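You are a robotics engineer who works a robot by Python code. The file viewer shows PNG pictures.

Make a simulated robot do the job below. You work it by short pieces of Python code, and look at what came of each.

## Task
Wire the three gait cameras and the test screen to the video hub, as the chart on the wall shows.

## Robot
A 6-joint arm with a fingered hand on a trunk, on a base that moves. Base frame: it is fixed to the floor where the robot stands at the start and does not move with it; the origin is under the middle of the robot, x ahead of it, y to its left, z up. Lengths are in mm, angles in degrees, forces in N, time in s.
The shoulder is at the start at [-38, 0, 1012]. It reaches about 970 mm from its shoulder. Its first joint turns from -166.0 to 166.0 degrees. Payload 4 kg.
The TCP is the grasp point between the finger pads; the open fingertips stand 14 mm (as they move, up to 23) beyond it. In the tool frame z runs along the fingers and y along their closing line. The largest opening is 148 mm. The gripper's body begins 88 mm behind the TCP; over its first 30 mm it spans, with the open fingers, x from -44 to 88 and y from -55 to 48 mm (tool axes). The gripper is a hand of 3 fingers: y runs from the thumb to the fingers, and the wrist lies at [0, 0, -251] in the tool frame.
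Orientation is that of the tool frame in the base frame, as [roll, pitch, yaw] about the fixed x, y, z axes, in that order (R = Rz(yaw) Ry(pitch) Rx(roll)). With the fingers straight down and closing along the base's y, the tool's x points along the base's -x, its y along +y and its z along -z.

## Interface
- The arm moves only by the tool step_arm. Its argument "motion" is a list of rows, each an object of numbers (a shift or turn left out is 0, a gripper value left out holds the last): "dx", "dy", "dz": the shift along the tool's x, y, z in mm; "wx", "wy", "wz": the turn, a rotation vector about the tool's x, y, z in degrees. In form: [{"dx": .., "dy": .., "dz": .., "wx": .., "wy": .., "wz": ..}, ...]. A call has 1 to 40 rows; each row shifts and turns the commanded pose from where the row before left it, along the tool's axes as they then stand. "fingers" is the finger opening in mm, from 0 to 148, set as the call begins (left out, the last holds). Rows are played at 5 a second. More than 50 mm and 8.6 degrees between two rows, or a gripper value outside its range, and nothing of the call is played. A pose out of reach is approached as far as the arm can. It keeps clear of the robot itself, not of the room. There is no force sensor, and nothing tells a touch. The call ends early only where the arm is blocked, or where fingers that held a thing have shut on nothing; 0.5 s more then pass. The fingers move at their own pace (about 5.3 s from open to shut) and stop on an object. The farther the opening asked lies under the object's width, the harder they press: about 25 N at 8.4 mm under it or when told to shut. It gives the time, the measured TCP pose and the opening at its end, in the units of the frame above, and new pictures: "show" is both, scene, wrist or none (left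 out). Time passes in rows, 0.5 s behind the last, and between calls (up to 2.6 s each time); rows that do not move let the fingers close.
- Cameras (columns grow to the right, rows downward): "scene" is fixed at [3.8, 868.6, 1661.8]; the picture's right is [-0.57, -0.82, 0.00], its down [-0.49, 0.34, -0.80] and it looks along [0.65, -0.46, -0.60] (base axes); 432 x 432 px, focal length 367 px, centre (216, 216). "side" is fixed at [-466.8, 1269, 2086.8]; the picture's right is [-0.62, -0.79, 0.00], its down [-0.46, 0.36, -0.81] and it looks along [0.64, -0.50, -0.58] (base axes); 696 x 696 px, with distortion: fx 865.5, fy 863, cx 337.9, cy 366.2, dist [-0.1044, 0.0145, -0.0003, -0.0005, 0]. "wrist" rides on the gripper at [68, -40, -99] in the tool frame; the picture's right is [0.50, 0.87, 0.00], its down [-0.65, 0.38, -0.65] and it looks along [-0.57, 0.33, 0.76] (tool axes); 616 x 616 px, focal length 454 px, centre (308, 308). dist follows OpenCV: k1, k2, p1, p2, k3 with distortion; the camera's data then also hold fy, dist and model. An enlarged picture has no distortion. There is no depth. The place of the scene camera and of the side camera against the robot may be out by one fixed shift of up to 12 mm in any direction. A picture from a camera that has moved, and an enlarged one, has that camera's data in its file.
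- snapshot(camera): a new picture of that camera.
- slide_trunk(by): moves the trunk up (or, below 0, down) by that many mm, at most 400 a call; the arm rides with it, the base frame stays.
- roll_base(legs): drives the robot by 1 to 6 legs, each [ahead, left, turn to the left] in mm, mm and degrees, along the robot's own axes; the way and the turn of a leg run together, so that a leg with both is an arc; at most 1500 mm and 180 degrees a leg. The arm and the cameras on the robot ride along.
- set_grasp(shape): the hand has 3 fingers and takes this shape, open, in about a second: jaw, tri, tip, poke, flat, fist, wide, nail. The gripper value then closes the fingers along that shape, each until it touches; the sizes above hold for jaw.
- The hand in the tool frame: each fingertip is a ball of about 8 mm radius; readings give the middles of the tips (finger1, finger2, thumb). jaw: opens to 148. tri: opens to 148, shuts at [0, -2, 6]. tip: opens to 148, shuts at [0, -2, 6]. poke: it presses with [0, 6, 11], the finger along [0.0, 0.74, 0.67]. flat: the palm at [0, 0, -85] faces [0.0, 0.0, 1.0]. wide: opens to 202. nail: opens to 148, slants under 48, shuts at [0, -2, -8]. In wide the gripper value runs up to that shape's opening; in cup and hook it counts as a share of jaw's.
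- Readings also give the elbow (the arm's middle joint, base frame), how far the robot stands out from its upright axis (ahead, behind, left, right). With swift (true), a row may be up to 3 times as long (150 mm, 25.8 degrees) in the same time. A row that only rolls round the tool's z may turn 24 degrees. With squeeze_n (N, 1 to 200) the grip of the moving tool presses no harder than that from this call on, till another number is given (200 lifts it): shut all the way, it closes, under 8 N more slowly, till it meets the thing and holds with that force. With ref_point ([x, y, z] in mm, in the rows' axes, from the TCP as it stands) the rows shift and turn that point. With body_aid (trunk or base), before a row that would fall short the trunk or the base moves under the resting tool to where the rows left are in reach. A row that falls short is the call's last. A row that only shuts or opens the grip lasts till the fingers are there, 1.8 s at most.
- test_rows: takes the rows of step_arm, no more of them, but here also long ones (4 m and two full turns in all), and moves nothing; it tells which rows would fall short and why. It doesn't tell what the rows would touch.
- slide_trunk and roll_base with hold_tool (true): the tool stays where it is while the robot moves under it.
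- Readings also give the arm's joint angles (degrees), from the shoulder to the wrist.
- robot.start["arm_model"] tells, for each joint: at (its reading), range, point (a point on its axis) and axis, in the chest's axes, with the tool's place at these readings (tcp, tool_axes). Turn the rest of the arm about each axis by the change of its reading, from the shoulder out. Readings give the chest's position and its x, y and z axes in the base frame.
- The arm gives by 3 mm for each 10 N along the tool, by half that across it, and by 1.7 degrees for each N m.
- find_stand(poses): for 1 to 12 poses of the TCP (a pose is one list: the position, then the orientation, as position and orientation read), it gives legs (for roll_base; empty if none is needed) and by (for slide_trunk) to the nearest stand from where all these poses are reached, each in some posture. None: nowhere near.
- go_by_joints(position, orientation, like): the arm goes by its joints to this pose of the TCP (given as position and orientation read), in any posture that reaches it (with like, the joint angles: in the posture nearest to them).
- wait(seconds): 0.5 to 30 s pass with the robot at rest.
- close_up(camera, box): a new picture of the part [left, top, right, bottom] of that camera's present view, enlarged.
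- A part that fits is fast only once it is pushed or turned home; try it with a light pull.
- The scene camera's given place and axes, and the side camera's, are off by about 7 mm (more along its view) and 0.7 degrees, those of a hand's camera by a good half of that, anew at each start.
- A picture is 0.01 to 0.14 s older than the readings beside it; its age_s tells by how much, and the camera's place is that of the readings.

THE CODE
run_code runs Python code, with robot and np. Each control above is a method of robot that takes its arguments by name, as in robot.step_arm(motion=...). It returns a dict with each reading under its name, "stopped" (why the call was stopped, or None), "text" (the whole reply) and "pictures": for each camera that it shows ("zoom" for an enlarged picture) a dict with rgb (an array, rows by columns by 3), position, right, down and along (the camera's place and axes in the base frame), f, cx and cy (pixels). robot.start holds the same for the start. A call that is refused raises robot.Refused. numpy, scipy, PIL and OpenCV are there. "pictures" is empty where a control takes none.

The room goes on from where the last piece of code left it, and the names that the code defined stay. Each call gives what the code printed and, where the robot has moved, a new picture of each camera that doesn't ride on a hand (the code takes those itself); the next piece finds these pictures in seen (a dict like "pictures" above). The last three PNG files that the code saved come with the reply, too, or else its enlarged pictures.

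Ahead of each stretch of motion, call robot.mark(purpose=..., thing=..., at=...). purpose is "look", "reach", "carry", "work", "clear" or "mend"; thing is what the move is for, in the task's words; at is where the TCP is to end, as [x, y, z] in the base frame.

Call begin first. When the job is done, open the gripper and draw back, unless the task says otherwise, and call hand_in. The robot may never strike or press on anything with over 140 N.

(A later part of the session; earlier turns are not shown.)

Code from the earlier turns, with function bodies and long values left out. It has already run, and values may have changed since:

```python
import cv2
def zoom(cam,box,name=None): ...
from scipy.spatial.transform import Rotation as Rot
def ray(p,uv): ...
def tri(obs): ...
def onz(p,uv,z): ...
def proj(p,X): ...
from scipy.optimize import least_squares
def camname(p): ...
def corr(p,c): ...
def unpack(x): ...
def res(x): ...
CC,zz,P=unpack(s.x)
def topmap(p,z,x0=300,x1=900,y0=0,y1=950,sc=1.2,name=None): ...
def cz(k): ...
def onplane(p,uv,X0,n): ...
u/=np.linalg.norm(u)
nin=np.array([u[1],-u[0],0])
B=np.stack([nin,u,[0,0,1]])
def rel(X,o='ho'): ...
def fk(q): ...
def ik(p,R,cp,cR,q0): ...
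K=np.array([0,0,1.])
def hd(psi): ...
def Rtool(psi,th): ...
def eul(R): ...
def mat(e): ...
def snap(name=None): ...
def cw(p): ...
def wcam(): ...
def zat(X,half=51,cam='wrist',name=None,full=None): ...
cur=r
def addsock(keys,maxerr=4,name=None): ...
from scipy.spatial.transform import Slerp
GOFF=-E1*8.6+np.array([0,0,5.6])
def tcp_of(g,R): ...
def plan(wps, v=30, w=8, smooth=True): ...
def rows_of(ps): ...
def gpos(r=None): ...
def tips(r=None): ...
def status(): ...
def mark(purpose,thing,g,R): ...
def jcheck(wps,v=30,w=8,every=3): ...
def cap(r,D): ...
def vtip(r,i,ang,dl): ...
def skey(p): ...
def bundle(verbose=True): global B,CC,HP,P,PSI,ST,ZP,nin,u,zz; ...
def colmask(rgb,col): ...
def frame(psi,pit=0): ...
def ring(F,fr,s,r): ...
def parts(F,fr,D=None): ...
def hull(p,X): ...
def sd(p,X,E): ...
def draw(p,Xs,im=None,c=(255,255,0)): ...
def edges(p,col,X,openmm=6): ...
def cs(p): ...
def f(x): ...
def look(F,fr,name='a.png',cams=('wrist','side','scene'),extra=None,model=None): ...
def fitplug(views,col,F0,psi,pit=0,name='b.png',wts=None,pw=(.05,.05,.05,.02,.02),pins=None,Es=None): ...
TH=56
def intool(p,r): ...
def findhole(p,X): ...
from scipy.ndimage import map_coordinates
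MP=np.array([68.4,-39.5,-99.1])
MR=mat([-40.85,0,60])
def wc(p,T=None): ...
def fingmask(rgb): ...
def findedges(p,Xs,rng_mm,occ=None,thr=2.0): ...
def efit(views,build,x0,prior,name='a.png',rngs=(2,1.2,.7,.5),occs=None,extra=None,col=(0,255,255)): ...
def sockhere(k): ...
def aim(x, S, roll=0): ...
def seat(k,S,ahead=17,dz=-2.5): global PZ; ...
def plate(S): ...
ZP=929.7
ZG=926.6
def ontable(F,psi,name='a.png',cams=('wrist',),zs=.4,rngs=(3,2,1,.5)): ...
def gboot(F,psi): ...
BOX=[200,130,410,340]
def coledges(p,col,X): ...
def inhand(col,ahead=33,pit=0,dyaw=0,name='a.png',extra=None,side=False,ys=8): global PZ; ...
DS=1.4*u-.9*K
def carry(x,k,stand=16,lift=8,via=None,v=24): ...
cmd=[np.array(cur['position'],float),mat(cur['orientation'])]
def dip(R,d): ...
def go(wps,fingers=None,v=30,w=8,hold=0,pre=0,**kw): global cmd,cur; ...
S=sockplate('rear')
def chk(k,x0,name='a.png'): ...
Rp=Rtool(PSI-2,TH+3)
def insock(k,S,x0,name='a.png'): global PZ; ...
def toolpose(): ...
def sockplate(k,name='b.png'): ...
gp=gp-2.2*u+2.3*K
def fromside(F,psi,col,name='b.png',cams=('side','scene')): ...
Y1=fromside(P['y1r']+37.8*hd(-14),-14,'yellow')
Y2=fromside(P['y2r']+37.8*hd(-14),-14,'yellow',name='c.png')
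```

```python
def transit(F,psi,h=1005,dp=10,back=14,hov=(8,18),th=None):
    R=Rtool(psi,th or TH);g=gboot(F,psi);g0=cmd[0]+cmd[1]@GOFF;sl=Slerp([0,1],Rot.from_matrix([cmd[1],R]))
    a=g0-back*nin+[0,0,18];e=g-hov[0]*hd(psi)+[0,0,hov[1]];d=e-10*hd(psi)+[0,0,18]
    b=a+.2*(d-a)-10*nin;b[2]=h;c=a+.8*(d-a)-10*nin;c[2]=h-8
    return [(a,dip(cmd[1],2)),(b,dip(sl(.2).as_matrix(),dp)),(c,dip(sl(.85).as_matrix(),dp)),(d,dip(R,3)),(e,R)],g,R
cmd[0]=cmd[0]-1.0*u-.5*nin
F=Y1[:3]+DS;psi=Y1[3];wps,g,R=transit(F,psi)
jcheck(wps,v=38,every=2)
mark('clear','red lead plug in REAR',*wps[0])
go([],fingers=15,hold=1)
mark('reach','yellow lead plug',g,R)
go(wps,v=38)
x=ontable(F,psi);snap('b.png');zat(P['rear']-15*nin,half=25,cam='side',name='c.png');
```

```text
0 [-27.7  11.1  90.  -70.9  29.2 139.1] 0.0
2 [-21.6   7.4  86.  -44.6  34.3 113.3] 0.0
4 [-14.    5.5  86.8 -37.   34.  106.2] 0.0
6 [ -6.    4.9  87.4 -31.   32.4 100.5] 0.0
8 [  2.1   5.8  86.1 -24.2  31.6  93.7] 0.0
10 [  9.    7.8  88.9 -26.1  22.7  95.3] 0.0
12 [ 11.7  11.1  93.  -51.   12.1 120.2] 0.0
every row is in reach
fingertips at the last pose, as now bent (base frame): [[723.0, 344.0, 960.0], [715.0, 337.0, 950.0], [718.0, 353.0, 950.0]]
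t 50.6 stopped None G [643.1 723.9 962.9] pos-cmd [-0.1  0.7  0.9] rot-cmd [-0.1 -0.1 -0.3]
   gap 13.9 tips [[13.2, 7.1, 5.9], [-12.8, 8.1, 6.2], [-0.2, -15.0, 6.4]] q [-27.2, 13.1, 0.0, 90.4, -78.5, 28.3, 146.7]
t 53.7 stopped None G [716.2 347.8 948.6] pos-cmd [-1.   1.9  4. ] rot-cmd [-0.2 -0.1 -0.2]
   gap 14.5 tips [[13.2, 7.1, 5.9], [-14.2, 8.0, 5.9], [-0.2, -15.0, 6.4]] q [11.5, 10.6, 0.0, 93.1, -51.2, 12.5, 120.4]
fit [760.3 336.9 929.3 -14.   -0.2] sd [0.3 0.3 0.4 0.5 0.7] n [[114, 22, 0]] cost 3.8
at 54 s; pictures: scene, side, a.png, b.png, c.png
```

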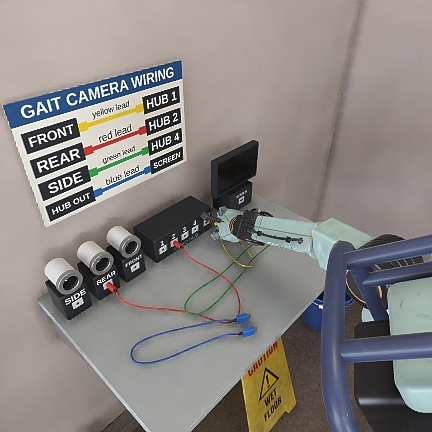

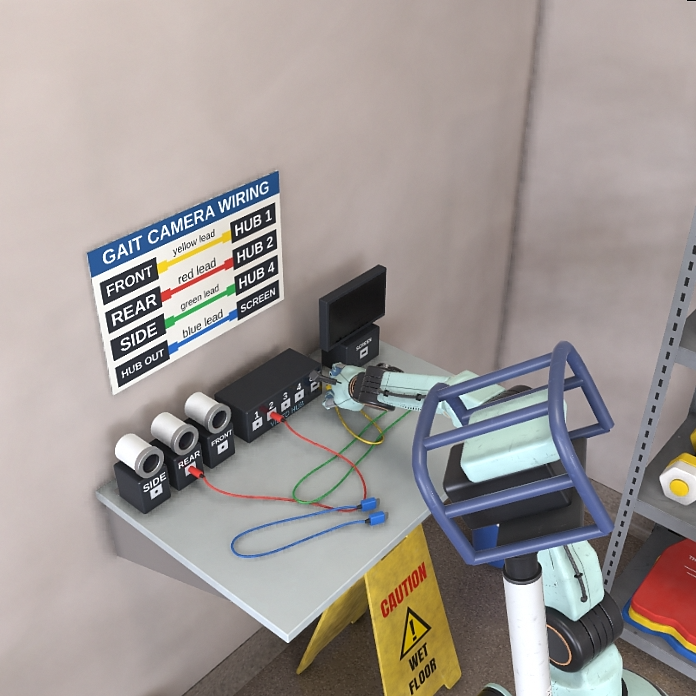

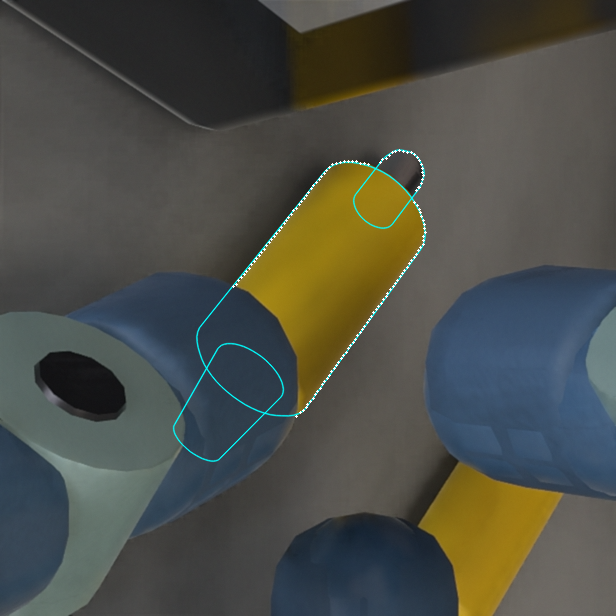

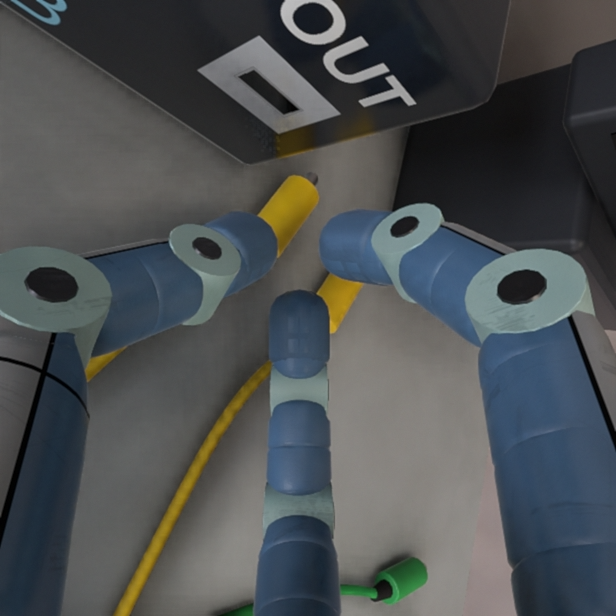

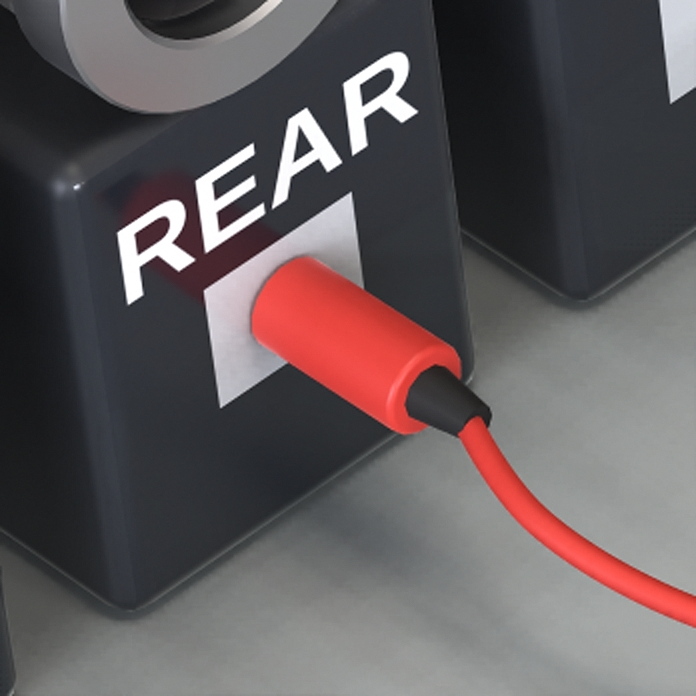

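```python
def picpose():
    p=snap();R=np.stack([p['right'],p['down'],p['along']],1)@MR.T;R=Rot.from_matrix(R).as_matrix();return p['position']-R@MP,R
for i in range(3):
    a,b=picpose();print(a-cmd[0],np.degrees(Rot.from_matrix(b@cmd[1].T).as_rotvec()))
print(robot.test_rows(motion=[{'dx':0}])['text'],tips())
zoom('side',[280,420,410,550],'a.png');
```

```text
[-1.4  1.5  3.4] [-0.1 -0.2 -0.1]
[-1.4  1.5  3.4] [-0.1 -0.2 -0.1]
[-1.4  1.5  3.4] [-0.1 -0.2 -0.1]
every row is in reach
fingertips at the last pose, as now bent (base frame): [[729.0, 343.0, 965.0], [713.0, 332.0, 946.0], [720.0, 358.0, 946.0]] [[729.3 345.1 968.1]
 [713.2 334.1 948.8]
 [720.4 360.  948.9]]
at 54 s; pictures: scene, side, a.png
```

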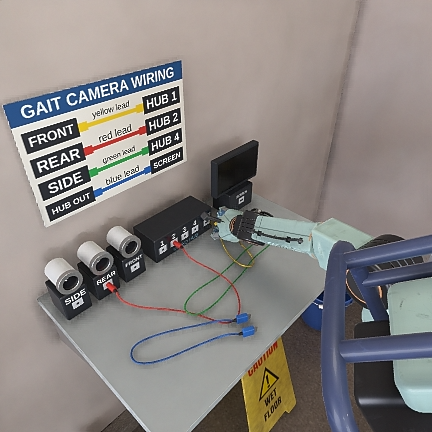

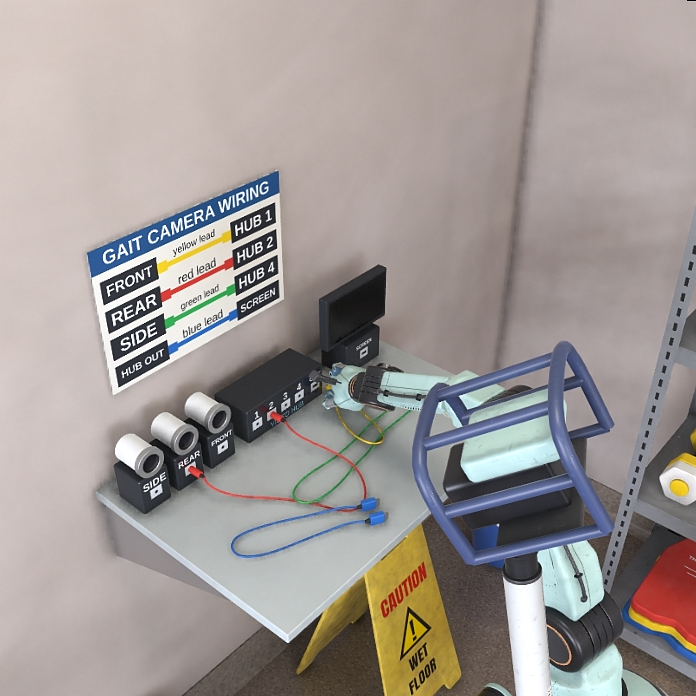

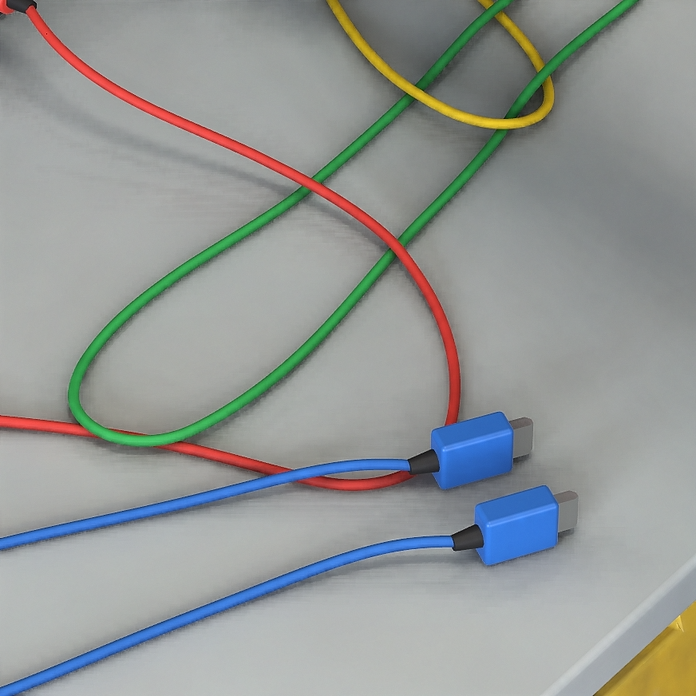

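```python
import re,json
def sync():
    ds=[]
    for k in range(8):
        o=np.ones(3)*(k-3.5)/8;t=robot.test_rows(motion=rows_of([(cmd[0]+o,cmd[1])]))['text']
        T=np.array(json.loads(t[t.index('[['):t.rindex(']]')+2]))
        ds.append((T-(cmd[0]+o+np.array(cur['fingertips'])@cmd[1].T)).mean(0))
    d=np.mean(ds,0);print('sync',d);cmd[0]=cmd[0]+d
sync()
def grab(x,col,thing,k,lift=None,sq=5,sback=34.3):
    F=x[:3];psi=x[3];R=Rtool(psi,TH);g=F-sback*hd(psi);g[2]=ZG
    go([(g+[0,0,4],R),(g+[0,0,.7],R)],v=7)
    go([(g,R)],fingers=4,hold=3,squeeze_n=sq);print(tips())
    mark('carry',thing,P[k]-50*nin,Rtool(PSI,TH))
    go([(g+[0,0,15]+(lift if lift is not None else 0),R)],v=9)
    return inhand(col,35)
COL='yellow'
x=grab(x,COL,'yellow lead plug to FRONT','front',lift=-12*hd(psi))
```

```text
sync [-1.5 -0.4  1.1]
t 54.9 stopped None G [725.8 345.3 928.4] pos-cmd [-1.2  0.2  1.1] rot-cmd [-0.3 -0.2 -0.1]
   gap 14.6 tips [[13.2, 7.1, 5.9], [-13.7, 8.4, 6.7], [-0.2, -15.0, 6.4]] q [11.6, 13.4, 0.0, 92.3, -58.8, 11.3, 128.1]
t 56.1 stopped None G [727.2 345.1 928. ] pos-cmd [ 0.2 -0.   1.4] rot-cmd [-0.1 -0.1 -0.3]
   gap 5.1 tips [[5.7, 3.6, 5.4], [-9.2, 5.8, 6.3], [0.4, -9.8, 6.3]] q [11.4, 13.5, 0.0, 92.3, -60.2, 11.9, 129.8]
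[[735.2 342.8 940.9]
 [727.3 335.2 930.6]
 [732.1 352.8 931. ]]
t 57.3 stopped None G [715.  348.7 942.6] pos-cmd [-0.3  0.7  1. ] rot-cmd [-0.3 -0.1 -0.4]
   gap 5.1 tips [[5.5, 3.4, 5.3], [-9.2, 5.8, 6.3], [0.4, -9.8, 6.3]] q [11.2, 11.0, 0.0, 93.6, -56.0, 12.7, 125.5]
fit [750.7 340.1 938.8 -12.7  -6.3] sd [0.3 0.3 0.4 0.4 0.6] n [[70, 19, 21]] cost 3.4
F from pinch (a,l,up) [34.2  0.2 -2.2] dyaw 1.5 pitch -6.3
at 57 s; pictures: scene, side, a.png
```

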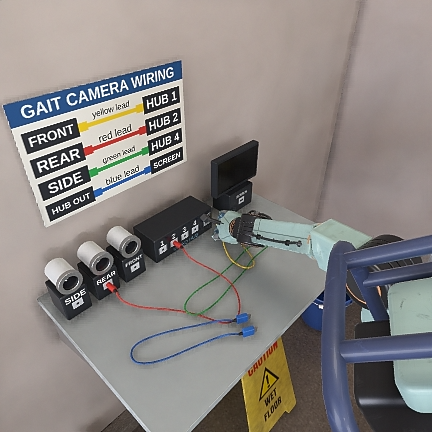

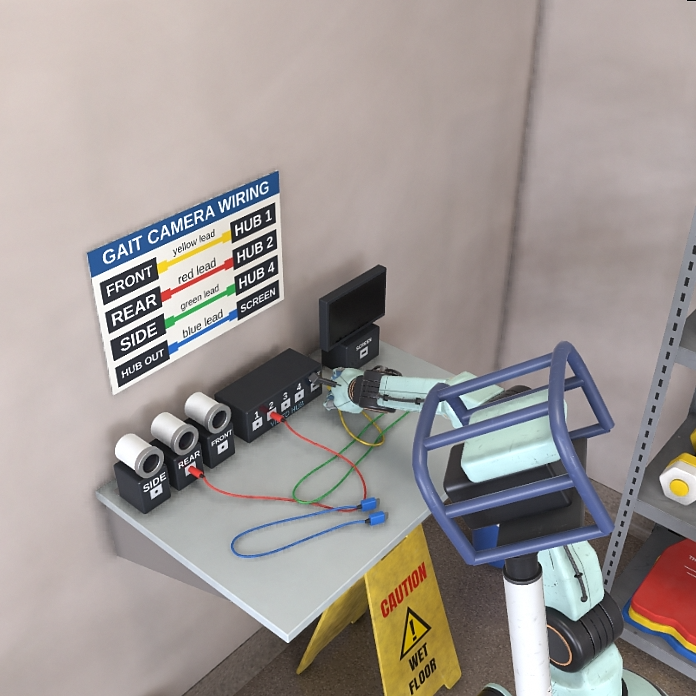

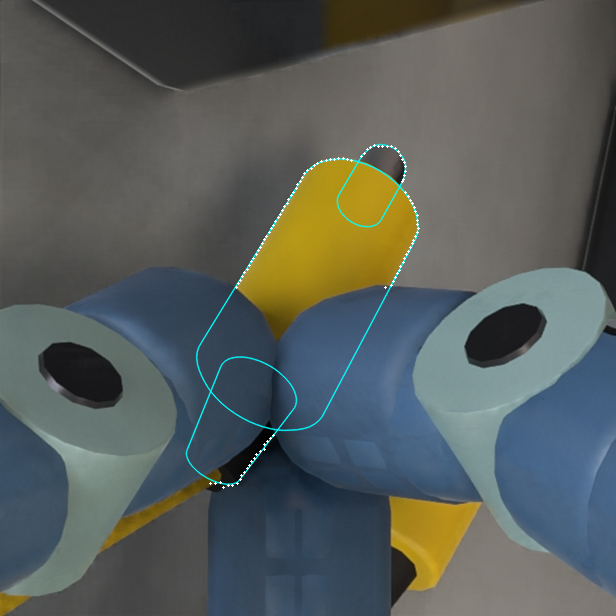

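```python
def carry(x,k,stand=17,h=995,dp=10,out=14,v=30,first=None,**kw):
    gh,Rh=aim(x,P[k]+DS);g1=gh-stand*nin;g0=cmd[0]+cmd[1]@GOFF
    sl=Slerp([0,1],Rot.from_matrix([cmd[1],Rh]));ge=g1-7*nin+[0,0,3]
    a=g0+.18*(ge-g0)-out*nin;a[2]=h-8;b=g0+.85*(ge-g0)-out*.6*nin;b[2]=h
    wps=([first] if first else [])+[(a,dip(sl(.2).as_matrix(),dp)),(b,dip(sl(.9).as_matrix(),dp)),(ge,dip(Rh,1)),(g1,Rh)]
    return go(wps,v=v,w=7,hold=1,**kw)
def measure(k,x,ahead=35,side=True):
    global S
    R=cmd[1];S=sockplate(k,name=None);x=inhand(COL,ahead,0,PSI-np.degrees(np.arctan2(R[1,2],R[0,2])),extra=S)
    print('tip - socket',B@(x[:3]+9.3*frame(*x[3:])[0]-S),'yaw err',round(x[3]-PSI,1))
    if side:look(x[:3]-(S-P[k]),frame(*x[3:]),name='c.png',cams=('side','scene'),extra=P[k])
    return x
mark('carry','yellow lead plug to HUB 1',P['h1']-50*nin,Rtool(PSI,TH))
g0=cmd[0]+cmd[1]@GOFF
carry(x,'h1',h=1000,dp=12,first=(g0-18*nin+[0,0,18],dip(cmd[1],4)),fingers=0)
x=measure('h1',x)
```

```text
Traceback (most recent call last):
  File "code57", line 16, in <module>
    carry(x,'h1',h=1000,dp=12,first=(g0-18*nin+[0,0,18],dip(cmd[1],4)),fingers=0)
    ~~~~~^^^^^^^^^^^^^^^^^^^^^^^^^^^^^^^^^^^^^^^^^^^^^^^^^^^^^^^^^^^^^^^^^^^^^^^^
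  File "code57", line 7, in carry
    return go(wps,v=v,w=7,hold=1,**kw)
  File "code47", line 10, in go
    if not t.startswith('every row'): raise RuntimeError(t)
                                      ^^^^^^^^^^^^^^^^^^^^^
RuntimeError: would fall short: row 9, 10 (row 9: the arm can't take that pose from this posture; short by 6.0 mm and 1.0 degrees; another posture of the arm reaches the last pose; with body_aid the robot looks for a place from which the rows are in reach)
fingertips at the last pose, as now bent (base frame): [[669.0, 543.0, 974.0], [666.0, 533.0, 963.0], [663.0, 551.0, 963.0]]
at 57 s; pictures: scene, side
```

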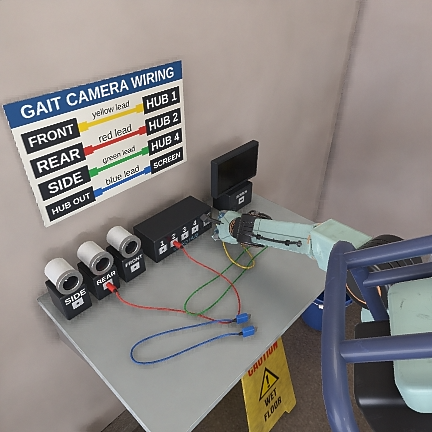

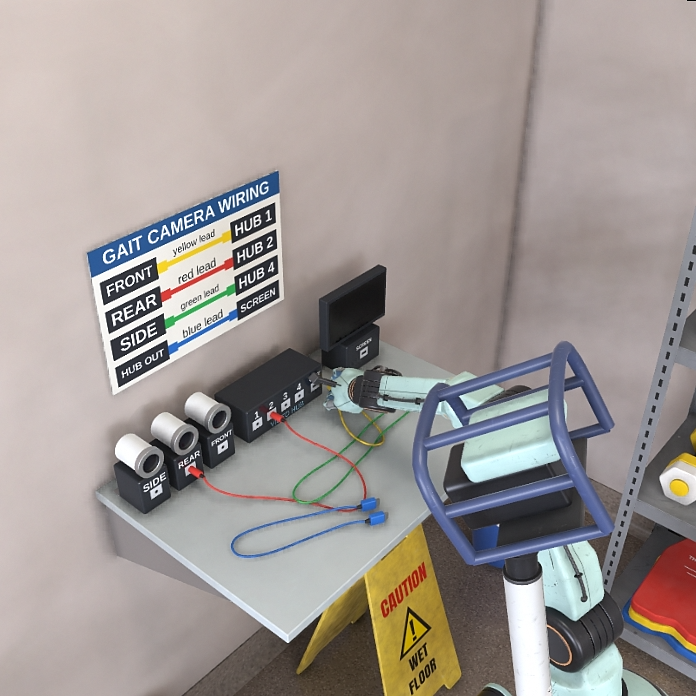

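```python
cp=np.array(cur['chest position']);cR=np.array(cur['chest axes']).T
rem=[(k,P[k]-s*nin,PSI,th) for k,s,th in [('h1',55,62),('front',55,62),('h4',55,62),('side',30,56),('ho',55,62),('scr',30,56)]]+[('g1',[632,192,927],-74,56),('b1',[423,520,927],-107,56),('b2',[385,532,927],-107,56)]
for dn,dz in [(0,0),(0,-50),(-60,-50),(-110,-50)]:
    dR=Rot.from_rotvec(np.radians(-dz*2.5/110)*u).as_matrix();c2=cp+dn*nin+dz*(K*1.04-.15*nin)
    print(dn,dz)
    for nme,g_,ps,th in rem:
        R_=Rtool(ps,th);q,e=ik(tcp_of(g_,R_),R_,c2,dR@cR,np.array([0,15,85,ps*.7,30,60-ps]) if nme[0]!='b' else np.array([-20,10,90,140,-105,20]))
        print('  ',nme,q,round(e,1))
```

```text
0 0
   h1 [ -3.2   2.7 106.2  31.9  -5.3  28.9] 0.0
   front [ -16.8    5.2  103.3 -102.2   16.3  166.8] 0.0
   h4 [ 14.7   4.7 103.8 103.9  15.  -48.2] 0.0
   side [-34.   20.5  77.5 -65.6  34.9 134.1] 0.0
   ho [ 21.3   7.1 100.9  96.7  21.  -42.9] 0.0
   scr [ 36.7  24.2  71.8  64.6  38.7 -13.5] 0.0
   g1 [ 12.   20.8  79.9 -59.7  62.5 161.7] 0.0
   b1 [ -25.8   23.4   77.1  142.6 -114.5   25. ] 0.0
   b2 [ -29.4   20.    83.5  145.4 -114.1   30.1] 0.0
0 -50
   h1 [ -3.4  -2.5 102.6 -43.6   4.4 104.2] 0.0
   front [-17.9   0.2  99.7 -77.2  17.6 140.7] 0.0
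   h4 [ 15.8  -0.3 100.1  76.3  16.1 -19.6] 0.0
   side [-35.8  17.1  73.  -59.1  39.8 125.3] 0.0
   ho [ 22.6   2.2  97.3  78.4  22.8 -23.1] 0.0
   scr [38.6 21.1 67.  59.1 43.6 -5.4] 0.0
   g1 [ 12.6  16.4  76.6 -56.6  65.4 155. ] 0.0
   b1 [ -27.5   15.9   78.7  140.8 -115.    22.8] 18.3
   b2 [ -31.3   12.5   84.7  143.8 -115.    28.1] 19.4
-60 -50
   h1 [ -3.    6.3  90.  -20.7   7.5  81.1] 0.0
   front [-15.6   8.7  87.  -62.4  16.9 124.9] 0.0
   h4 [13.7  8.3 87.5 60.4 15.6 -2.8] 0.0
   side [-32.2  26.8  55.8 -49.3  41.3 112.7] 0.0
   ho [19.8 10.6 84.5 66.2 21.4 -9.5] 0.0
   scr [34.8 31.5 47.9 49.4 45.7  7.8] 0.0
   g1 [ 11.3  27.2  57.8 -54.3  71.1 148.8] 0.0
   b1 [ -25.2   22.9   66.3  137.  -115.    16.5] 28.6
   b2 [ -28.4   19.1   73.1  140.  -115.    21.8] 27.9
-110 -50
   h1 [ -2.7  14.1  77.7 -11.8  11.7  72. ] 0.0
   front [-14.1  16.4  74.5 -47.5  18.4 109.2] 0.0
   h4 [12.3 16.  75.  45.  17.4 13.3] 0.0
   side [-29.7  39.4  31.8 -38.9  47.7  98.9] 0.0
   ho [17.9 18.3 71.8 53.1 22.3  4.7] 0.0
   scr [32.1 49.8 12.1 37.2 56.  25.5] 3.5
   g1 [ 10.3  41.1  31.5 -52.   79.2 139.1] 0.0
   b1 [ -23.8   29.1   55.   133.6 -115.    10.7] 39.3
   b2 [ -26.6   25.    62.6  136.6 -115.    16.3] 37.0
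at 57 s; pictures: none, as the robot has not moved
```

```python
for nme,g_,ps,th in rem[:3]:
    for roll in(-30,-20,20,30):
        R_=Rot.from_rotvec(np.radians(roll)*nin).as_matrix()@Rtool(ps,th);q,e=ik(tcp_of(g_,R_),R_,cp,cR,np.array([0,15,85,np.sign(roll)*70,20,60-np.sign(roll)*70]))
        print(nme,roll,q,round(e,1))
```

```text
h1 -30 [ -12.2    5.1  106.2 -109.1   26.8  146.7] 0.0
h1 -20 [  -9.4    3.9  106.1 -109.3   19.3  154.6] 0.0
h1 20 [  3.2   3.3 106.8 118.6  14.4 -42.4] 0.0
h1 30 [  6.    4.2 107.2 115.7  22.1 -31.8] 0.0
front -30 [-24.7   9.6 100.6 -98.6  37.9 139.4] 0.0
front -20 [-22.3   7.8 101.3 -97.2  30.9 146.1] 0.0
front 20 [-10.7   4.2 105.8   7.4  -7.2  72.7] 0.0
front 30 [ -7.8   4.4 107.1 149.4  12.3 -61.6] 0.0
h4 -30 [   5.4    4.2  106.9 -139.5   12.9  172. ] 2.0
h4 -20 [  8.6   3.9 106.    4.4  -7.3  35.7] 0.0
h4 20 [ 20.4   7.2 102.   98.   29.7 -26.7] 0.0
h4 30 [ 22.8   9.  101.3  99.3  36.7 -20. ] 0.0
at 57 s; pictures: none, as the robot has not moved
```

```python
def rolled(R,roll,a=None): return Rot.from_rotvec(np.radians(roll)*(nin if a is None else a)).as_matrix()@R
def carry(x,k,stand=17,h=995,dp=10,out=14,v=30,first=None,roll=0,**kw):
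    gh,Rh=aim(x,P[k]+DS,roll);g1=gh-stand*nin;g0=cmd[0]+cmd[1]@GOFF
    sl=Slerp([0,1],Rot.from_matrix([cmd[1],Rh]));ge=g1-7*nin+[0,0,3]
    a=g0+.18*(ge-g0)-out*nin;a[2]=h-8;b=g0+.88*(ge-g0)-out*.6*nin;b[2]=h-5
    wps=([first] if first else [])+[(a,dip(sl(.2).as_matrix(),dp)),(b,dip(sl(.9).as_matrix(),dp*.7)),(ge,dip(Rh,1)),(g1,Rh)]
    return go(wps,v=v,w=7,hold=1,**kw)
def handframe(R):
    # nominal plug axes (ahead, left, up) for the hand's orientation R
    M=R@Rtool(0,TH).T;return M[:,0],M[:,1],M[:,2]
def inhand(col,ahead=35,pit=None,dyaw=None,name='a.png',extra=None,side=False):
    global PZ
    pos,R=toolpose();PZ=wc(zoom('wrist',BOX));T=pos+np.array(cur['fingertips'])@R.T
    a0,l,up=handframe(R);mid=(T[1]+T[2])/2;mid=mid-.5*l*((mid-pos)@l)
    psi0=np.degrees(np.arctan2(a0[1],a0[0]));pit0=np.degrees(np.arcsin(a0[2]))
    def prior(x):
        a=frame(x[3],x[4])[0];c=x[:3]-a*((x[:3]-mid)@a)
        return [(c-mid)@l/.5,((c-mid)@up+1)/1.5,(x[3]-psi0)/10,(x[4]-pit0)/10]
    build=lambda x:parts(x[:3],frame(x[3],x[4]))
    x0=np.r_[mid+ahead*a0,psi0,pit0]
    E=edges(PZ,col,x0[:3]-10*a0,openmm=5);sc=PZ['f']/140
    def f(x,c):
        r=sd(PZ,build(x)[0],E)/sc;r=np.sign(r)*c*np.sqrt(np.log1p((r/c)**2));return np.r_[r/.5,prior(x)]
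    for c in(3,1,.3):x0=least_squares(f,x0,args=(c,)).x
    x=efit([PZ],build,x0,prior,name=name,extra=extra,rngs=(1.5,1,.7,.5))
    fr=frame(x[3],x[4]);c=x[:3]-fr[0]*((x[:3]-mid)@fr[0])-mid
    print('F ahead %.1f, axis at pinch l %.1f up %.1f, in hand yaw %.1f pitch %.1f'%((x[:3]-mid)@fr[0],c@l,c@up,np.degrees(fr[0]@l),np.degrees(fr[0]@up)))
    return x
carry(x,'h1',h=1000,dp=12,out=20,first=(g0-18*nin+[0,0,18],dip(cmd[1],4)),fingers=0,roll=-20)
x=measure('h1',x)
```

```text
t 59.9 stopped None G [662.7 542.2 959.1] pos-cmd [ 0.7  0.4 -1.3] rot-cmd [-0.1  0.2 -0.4]
   gap 3.0 tips [[4.9, 2.9, 3.6], [-9.2, 5.8, 6.3], [0.4, -9.8, 6.3]] q [-9.7, 4.6, 0.0, 105.6, -109.1, 20.3, 156.4]
fit [-2.4  2.8] sd [0. 0.] n [[163]] cost 8.3
h1 plate - model (n,l,z) [ 0.6  2.6 -2.6]
fit [698.3 550.4 960.1  12.9  -2.4] sd [0.4 0.2 0.2 0.5 0.4] n [[73, 15, 18]] cost 1.9
F ahead 34.7, axis at pinch l -0.0 up -1.4, in hand yaw 3.8 pitch -7.7
tip - socket [-7.4 -0.  -0.1] yaw err 1.8
at 60 s; pictures: scene, side, a.png, c.png
```

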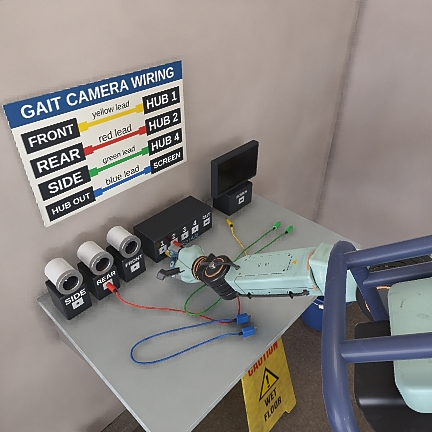

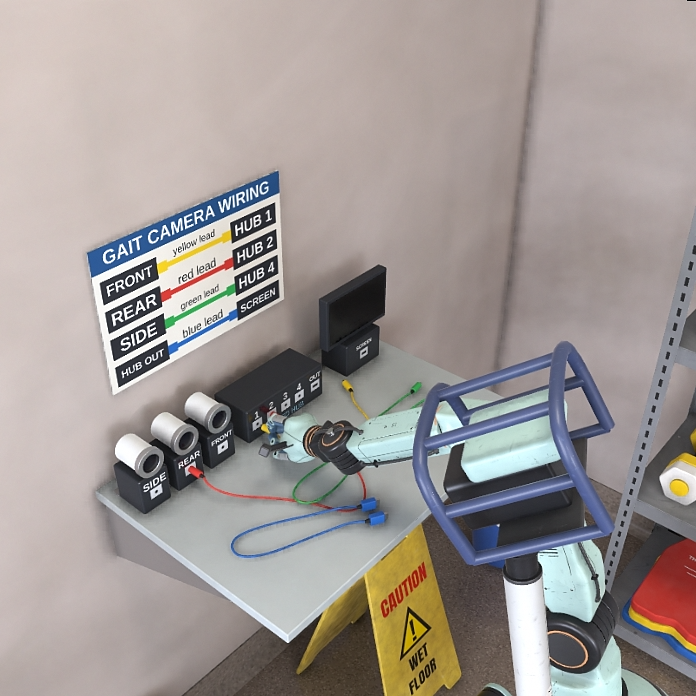

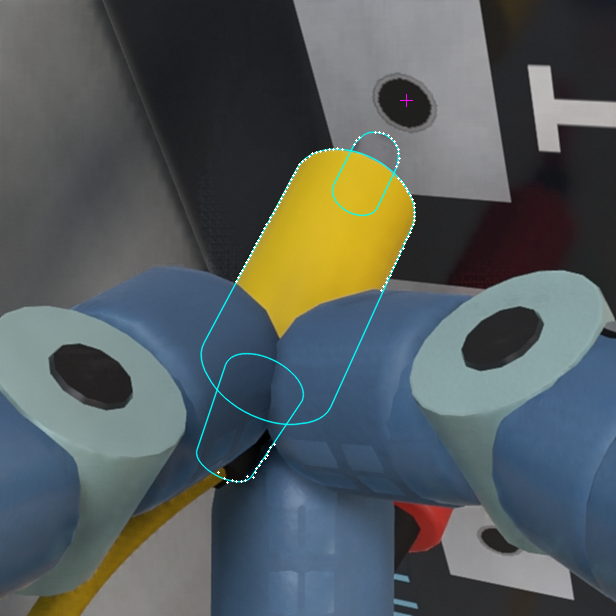

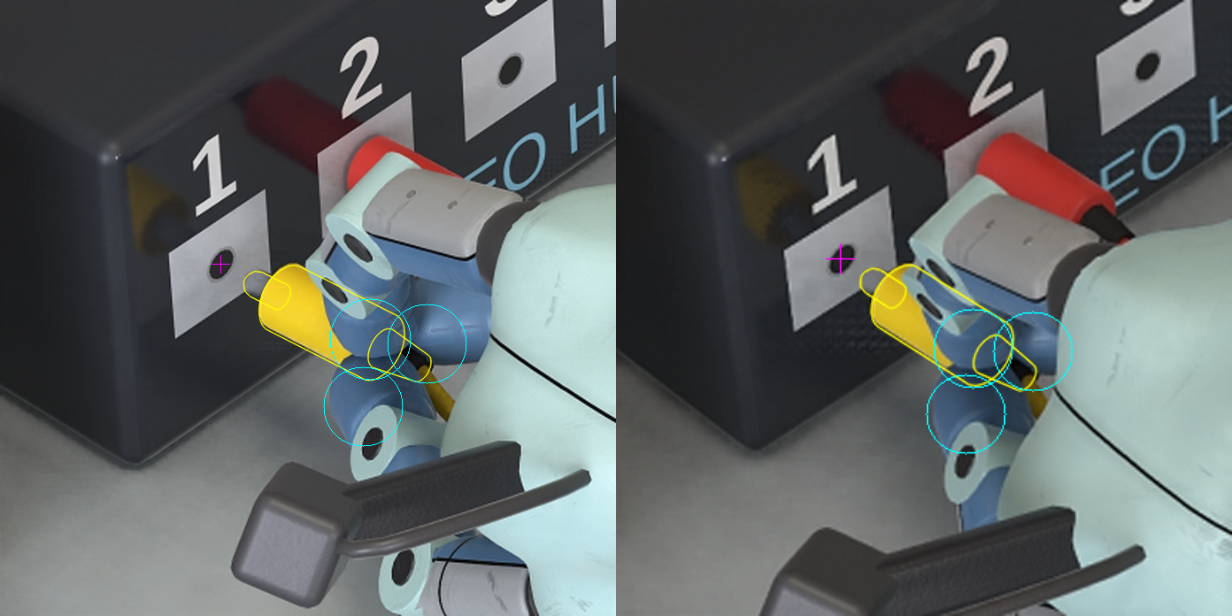

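```python
def push(x,k,thing,n_end=-29.5,up_end=.8,l_end=-.3):
    global gp,Rp
    gh,Rh=aim(x,S);a0,l,up=handframe(Rh);up=up-nin*(up@nin);up/=np.linalg.norm(up);l=np.cross(up,nin)
    Rp=Rot.from_rotvec(-.7*np.arcsin(a0@l)*up).as_matrix()@Rh
    off=toolpose()[0]-cmd[0];gp=S-off+n_end*nin+up_end*up+l_end*l
    mark('work',thing,gp,Rp);print('entry G',B@(gh-S))
    go([(gh-12*nin,Rh),(gh-8*nin,Rh),(gh-3*nin,Rh),(gp,Rp)],v=3,w=4,hold=1)
    return chk(k,[1,0,0])
push(x,'h1','yellow lead plug into HUB 1');look(P['h1'],frame(PSI),name='c.png',cams=('side','scene'));
```

```text
entry G [-37.3  -0.2  -1.2]
t 62.3 stopped None G [681.4 547.1 960.2] pos-cmd [-4.  -0.9 -1.1] rot-cmd [-0.1 -0.2 -0.4]
   gap 3.2 tips [[3.4, 3.1, 3.9], [-10.1, 5.7, 6.9], [0.0, -9.2, 6.8]] q [-9.4, 7.2, 0.0, 102.9, -114.7, 20.3, 161.5]
fit [-2.5  2.6] sd [0.  0.1] n [[115]] cost 3.2
h1 plate - model (n,l,z) [ 0.9  2.6 -2.4]
fit [-0.7  1.1 -1.8 -0.1  0. ] sd [0.5 1.  0.8 0.3 0.2] n [[77, 0, 23]] cost 2.9
OUT by -0.7 yaw 1.1 pitch -1.8 give [-4.1 -0.1 -1.1] tips [[-30.0, 2.7, 12.3], [-32.1, -9.2, 5.1], [-31.2, 8.2, 0.5]]
at 62 s; pictures: scene, side, a.png, c.png
```

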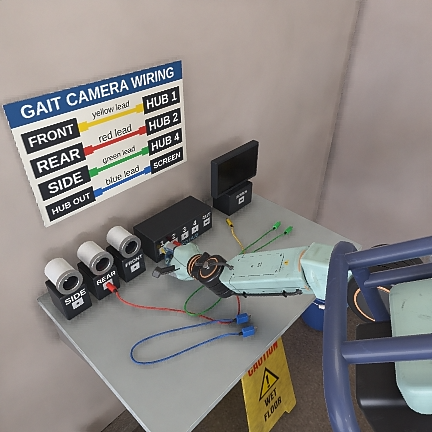

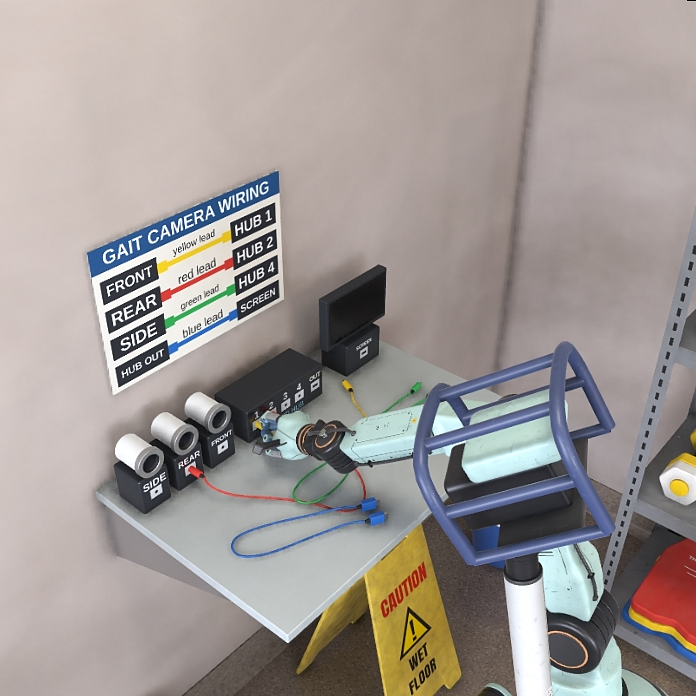

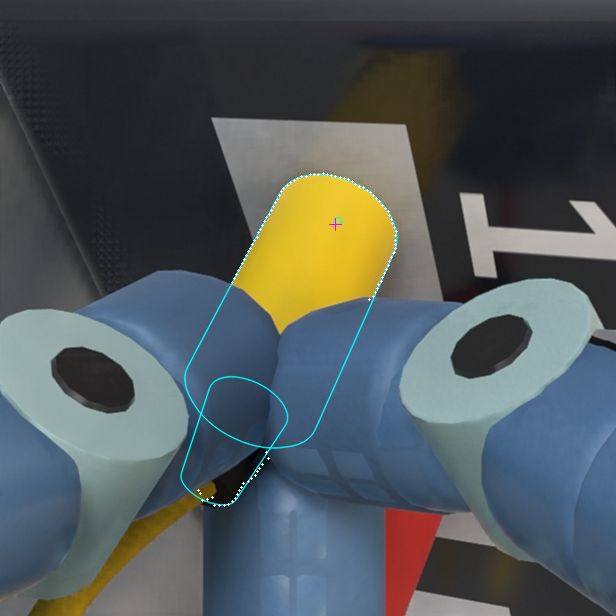

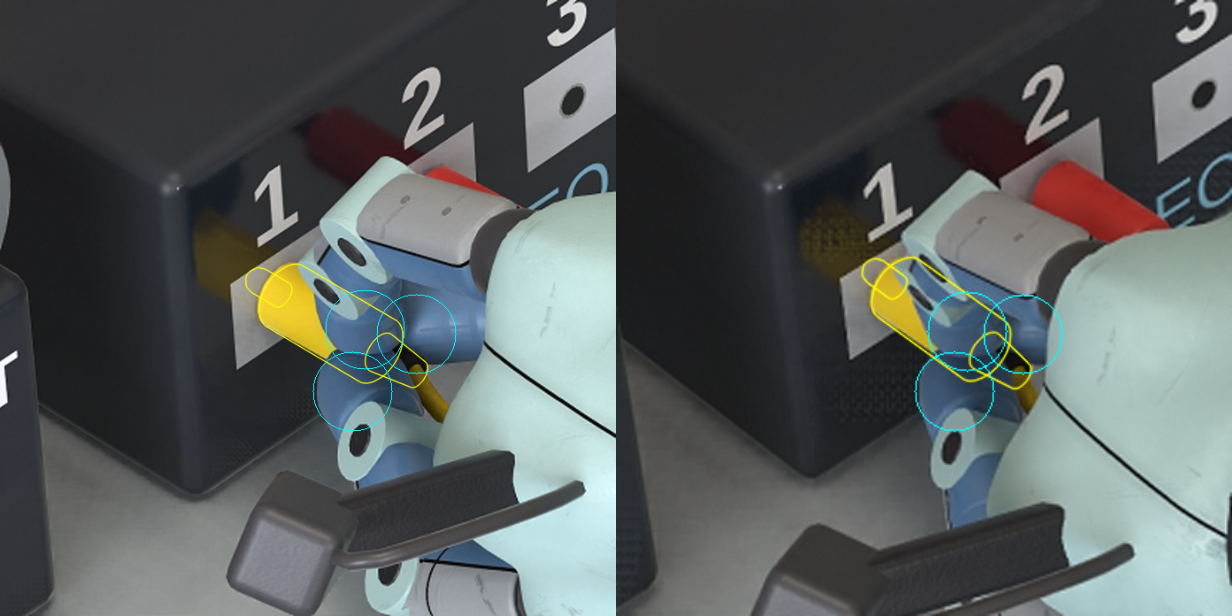

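```python
def pull(k):
    go([(gp-7.5*nin-.7*K,Rp)],v=3)
    x=chk(k,[.3,0,0],name='c.png')
    if x[0]>1.2: raise RuntimeError('plug came out')
def leave(F,psi,thing0,thing,v=38,**kw):
    wps,g,R=transit(F,psi,**kw)
    t=robot.test_rows(motion=rows_of(plan(wps,v,8)))['text']
    if not t.startswith('every'): jcheck(wps,v,every=1);raise RuntimeError(t)
    mark('clear',thing0,*wps[0]);go([],fingers=15,hold=1)
    mark('reach',thing,g,R);go(wps,v=v,hold=1)
pull('h1')
Y2=fromside(Y2[:3],Y2[3],'yellow',name=None)
F=Y2[:3]+DS;psi=Y2[3]
leave(F,psi,'yellow lead plug in HUB 1','second yellow lead plug',dp=15)
x=ontable(F,psi);snap('b.png');
```

```text
t 63.5 stopped None G [680.2 547.4 959.7] pos-cmd [ 2.1  0.9 -0.9] rot-cmd [-0.2 -0.3 -0.5]
   gap 2.6 tips [[4.5, 3.3, 5.3], [-8.4, 6.6, 6.6], [0.0, -9.2, 6.8]] q [-9.5, 6.7, 0.0, 103.8, -116.2, 20.7, 163.1]
fit [-2.7  2. ] sd [0.  0.1] n [[116]] cost 2.9
h1 plate - model (n,l,z) [ 1.2  2.5 -1.8]
fit [-0.4 -2.2 -2.4 -0.1 -0.2] sd [0.5 1.  0.8 0.3 0.2] n [[83, 0, 15]] cost 2.0
OUT by -0.4 yaw -2.2 pitch -2.4 give [ 2.2  0.4 -0.9] tips [[-29.8, 3.7, 11.4], [-33.0, -8.0, 5.8], [-32.6, 8.8, -0.6]]
fit [750.  294.6 930.2 -13.3   0.2] sd [0.1 0.1 0.1 0.2 0.2] n [[133, 18, 26], [134, 17, 28]] cost 19.1
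t 64.3 stopped None G [678.2 547.4 960.5] pos-cmd [ 0.1  0.9 -0.1] rot-cmd [-0.2 -0.3 -0.4]
   gap 14.7 tips [[12.6, 8.1, 5.9], [-13.6, 6.3, 5.6], [0.4, -15.4, 5.4]] q [-9.5, 6.6, 0.0, 104.0, -116.2, 20.7, 163.1]
t 67.1 stopped None G [706.7 306.1 943.9] pos-cmd [-1.5  0.3 -0.7] rot-cmd [-0.1 -0.1 -0.2]
   gap 14.3 tips [[13.2, 7.8, 6.3], [-13.9, 7.3, 5.4], [0.2, -15.4, 6.1]] q [16.9, 10.1, 0.0, 95.1, -35.7, 7.7, 103.1]
fit [751.2 297.  929.5 -13.2  -0.2] sd [0.3 0.3 0.3 0.5 0.7] n [[120, 22, 0]] cost 2.5
at 67 s; pictures: scene, side, c.png, a.png, b.png
```

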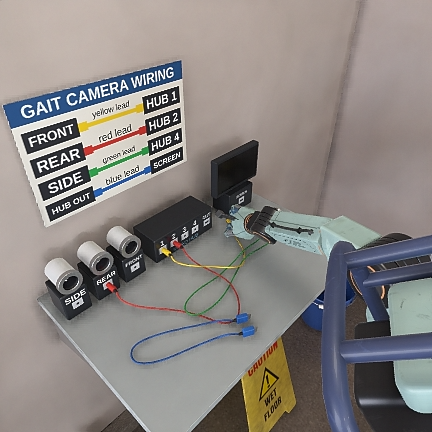

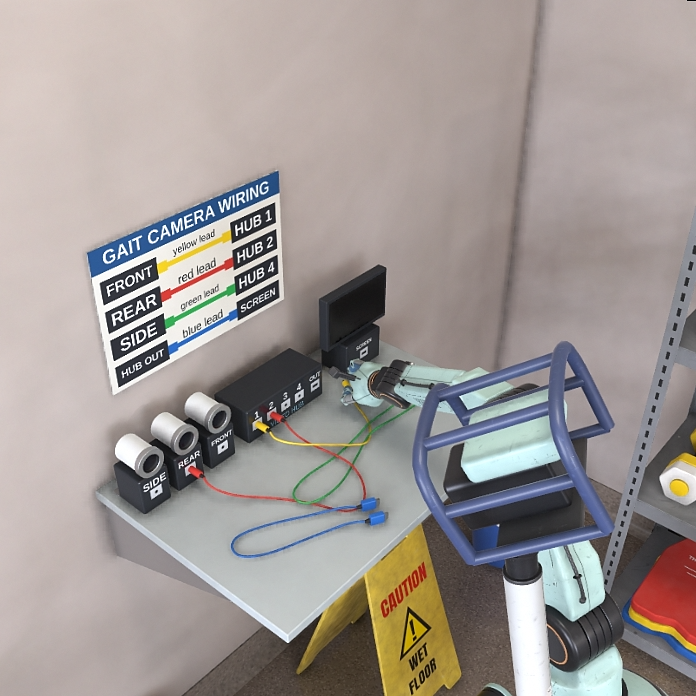

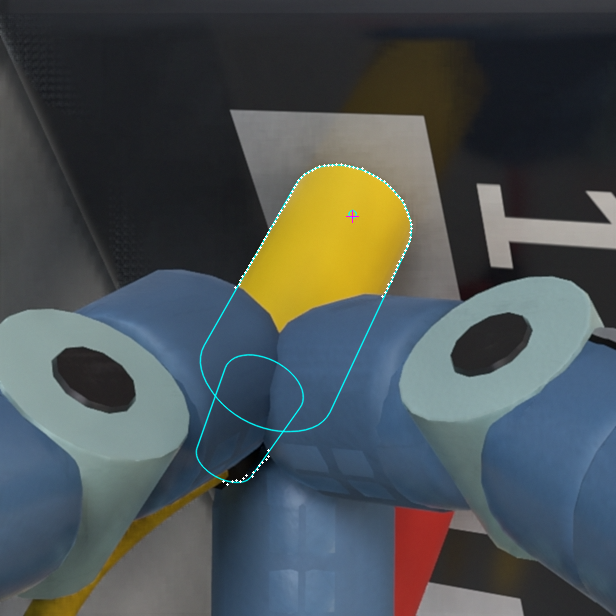

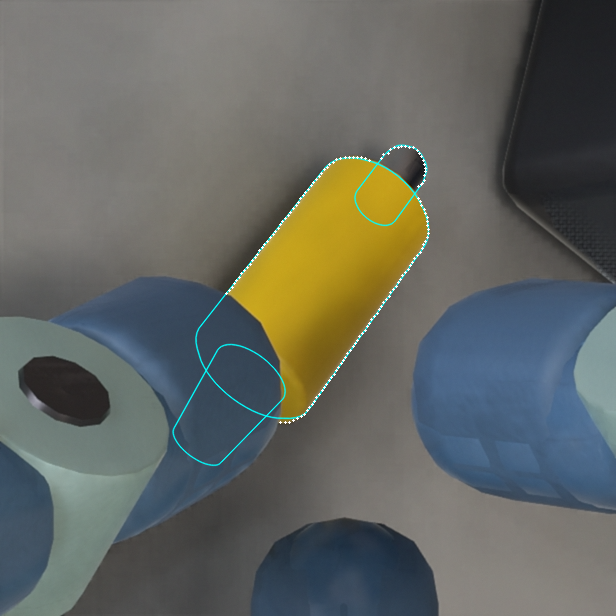

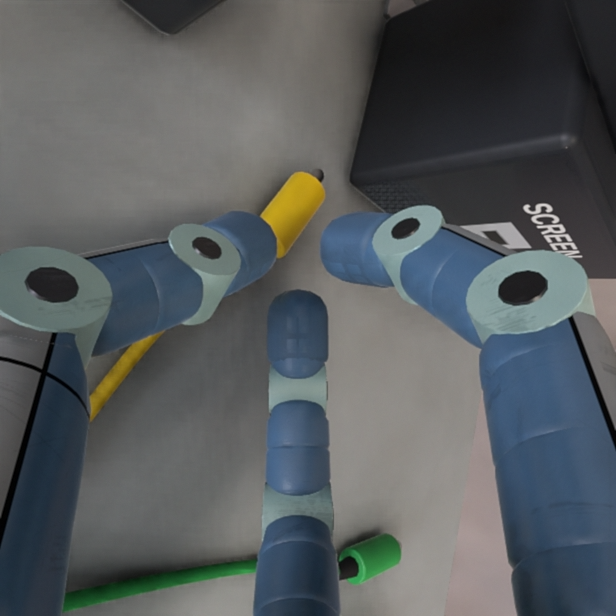

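```python
def grab(x,col,thing,k,lift=None,sq=5,sback=34.3,fing=2):
    F=x[:3];psi=x[3];R=Rtool(psi,TH);g=F-sback*hd(psi);g[2]=ZG
    go([(g+[0,0,4],R),(g+[0,0,.7],R)],v=7)
    go([(g,R)],fingers=fing,hold=3,squeeze_n=sq);print(tips())
    mark('carry',thing,P[k]-50*nin,Rtool(PSI,TH))
    go([(g+[0,0,15]+(lift if lift is not None else 0),R)],v=9)
    return inhand(col,35)
ZG=926.2
x=grab(x,COL,'second yellow lead plug to FRONT','front',lift=-12*hd(psi))
```

```text
t 68.3 stopped None G [717.  306.  927.3] pos-cmd [-0.7  1.2  0.4] rot-cmd [-0.3 -0.1 -0.5]
   gap 14.4 tips [[13.2, 7.8, 6.3], [-12.8, 7.8, 6.6], [-0.9, -15.3, 6.1]] q [16.8, 12.6, 0.0, 94.0, -44.0, 6.6, 111.5]
t 69.8 stopped None G [718.4 305.1 927.4] pos-cmd [0.7 0.3 1.2] rot-cmd [-0.2  0.1 -0.4]
   gap 1.3 tips [[5.9, 4.4, 6.0], [-8.8, 6.1, 6.1], [0.6, -8.8, 6.3]] q [16.8, 12.6, 0.0, 94.1, -44.4, 6.6, 111.8]
[[727.2 302.1 940.4]
 [718.7 295.1 930.5]
 [723.4 312.1 930.9]]
t 71.1 stopped None G [706.8 306.9 941.1] pos-cmd [ 0.7 -0.6 -0.1] rot-cmd [-0.2  0.1 -0.4]
   gap 0.1 tips [[5.9, 4.4, 6.0], [-6.9, 4.0, 4.5], [0.0, -7.4, 6.1]] q [16.8, 10.1, 0.0, 95.6, -38.4, 7.4, 105.8]
fit [742.1 308.2 942.1  31.1  51.7] sd [0.7 0.5 0.8 1.6 0.8] n [[89, 6, 9]] cost 87.2
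F ahead 15.7, axis at pinch l 2.4 up -15.5, in hand yaw 24.8 pitch 45.0
at 71 s; pictures: scene, side, a.png
```

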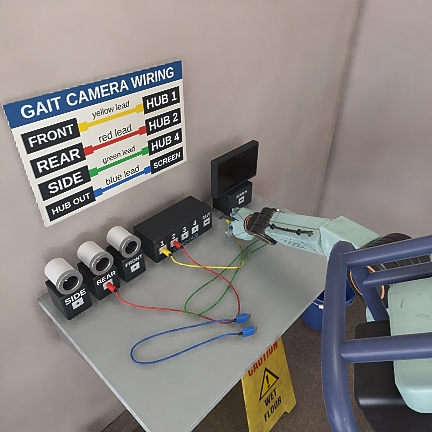

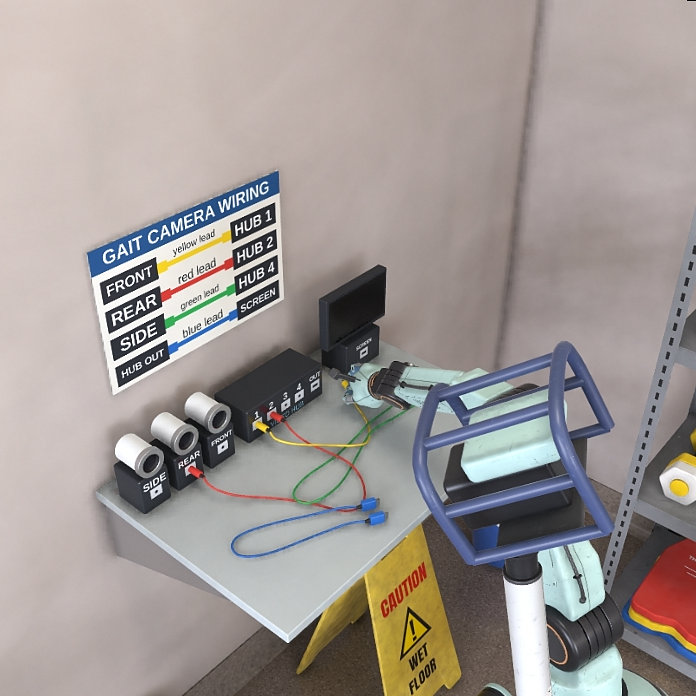

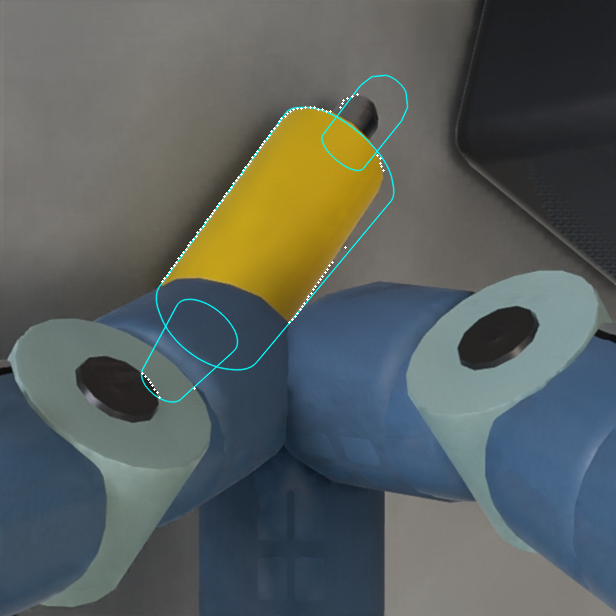

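```python
def ontable(F,psi,name='a.png',zs=.4):
    p=wc(zat(F-15*hd(psi),half=100));build=lambda x:parts(x[:3],frame(x[3],x[4]));prior=lambda x:[(x[2]-ZP)/zs,x[4]/1.]
    E=edges(p,COL,F-10*hd(psi),openmm=6);x=np.r_[F,psi,0];sc=p['f']/150
    def f(x,c):
        r=sd(p,build(x)[0],E)/sc;r=np.sign(r)*c*np.sqrt(np.log1p((r/c)**2));return np.r_[r/.5,prior(x)]
    for c in(5,1,.3):x=least_squares(f,x,args=(c,)).x
    return efit([p],build,x,prior,name=name,rngs=(1.5,1,.5))
ontable(np.array([750,297,929.5]),-13,zs=3)
x=ontable(np.array([750,297,929.5]),-13,name='b.png')
F=x[:3];psi=x[3];R=Rtool(psi,TH);ZG=925.9;g=F-34.5*hd(psi);g[2]=ZG
mark('mend','second yellow lead plug',g,R)
go([(g-4*hd(psi)+[0,0,12],R),(g+[0,0,4],R),(g+[0,0,.4],R)],v=5,fingers=15);print(tips())
zoom('wrist',BOX,'c.png')
go([(g,R)],fingers=6.5,hold=3,squeeze_n=5);print(tips())
zoom('wrist',BOX,'a.png');
```

```text
fit [752.1 298.4 927.7 -11.7  -0.7] sd [0.4 0.3 0.4 0.4 0.6] n [[118, 21, 8]] cost 1.9
fit [750.8 299.6 929.3 -11.4  -0.4] sd [0.3 0.3 0.3 0.4 0.6] n [[117, 21, 8]] cost 4.7
t 72.6 stopped None G [716.7 306.  929.5] pos-cmd [-0.3 -0.3  3.2] rot-cmd [-0.2 -0.  -0.3]
   gap 14.6 tips [[12.6, 7.3, 6.2], [-13.5, 8.4, 5.9], [-0.2, -13.6, 4.3]] q [17.4, 12.4, 0.0, 94.5, -30.7, 5.0, 97.0]
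[[729.9 303.3 948.4]
 [714.7 292.1 930.3]
 [718.9 317.5 931.6]]
t 73.5 stopped None G [717.4 306.4 925.6] pos-cmd [ 0.4  0.1 -0.3] rot-cmd [-0.1 -0.1 -0.5]
   gap 10.2 tips [[7.6, 3.8, 3.8], [-9.2, 5.5, 4.9], [-0.6, -10.7, 5.7]] q [17.4, 12.4, 0.0, 94.7, -31.8, 5.0, 98.1]
[[725.4 305.3 940.8]
 [716.8 297.  928.8]
 [720.9 314.9 927.8]]
at 74 s; pictures: scene, side, b.png, c.png, a.png
```

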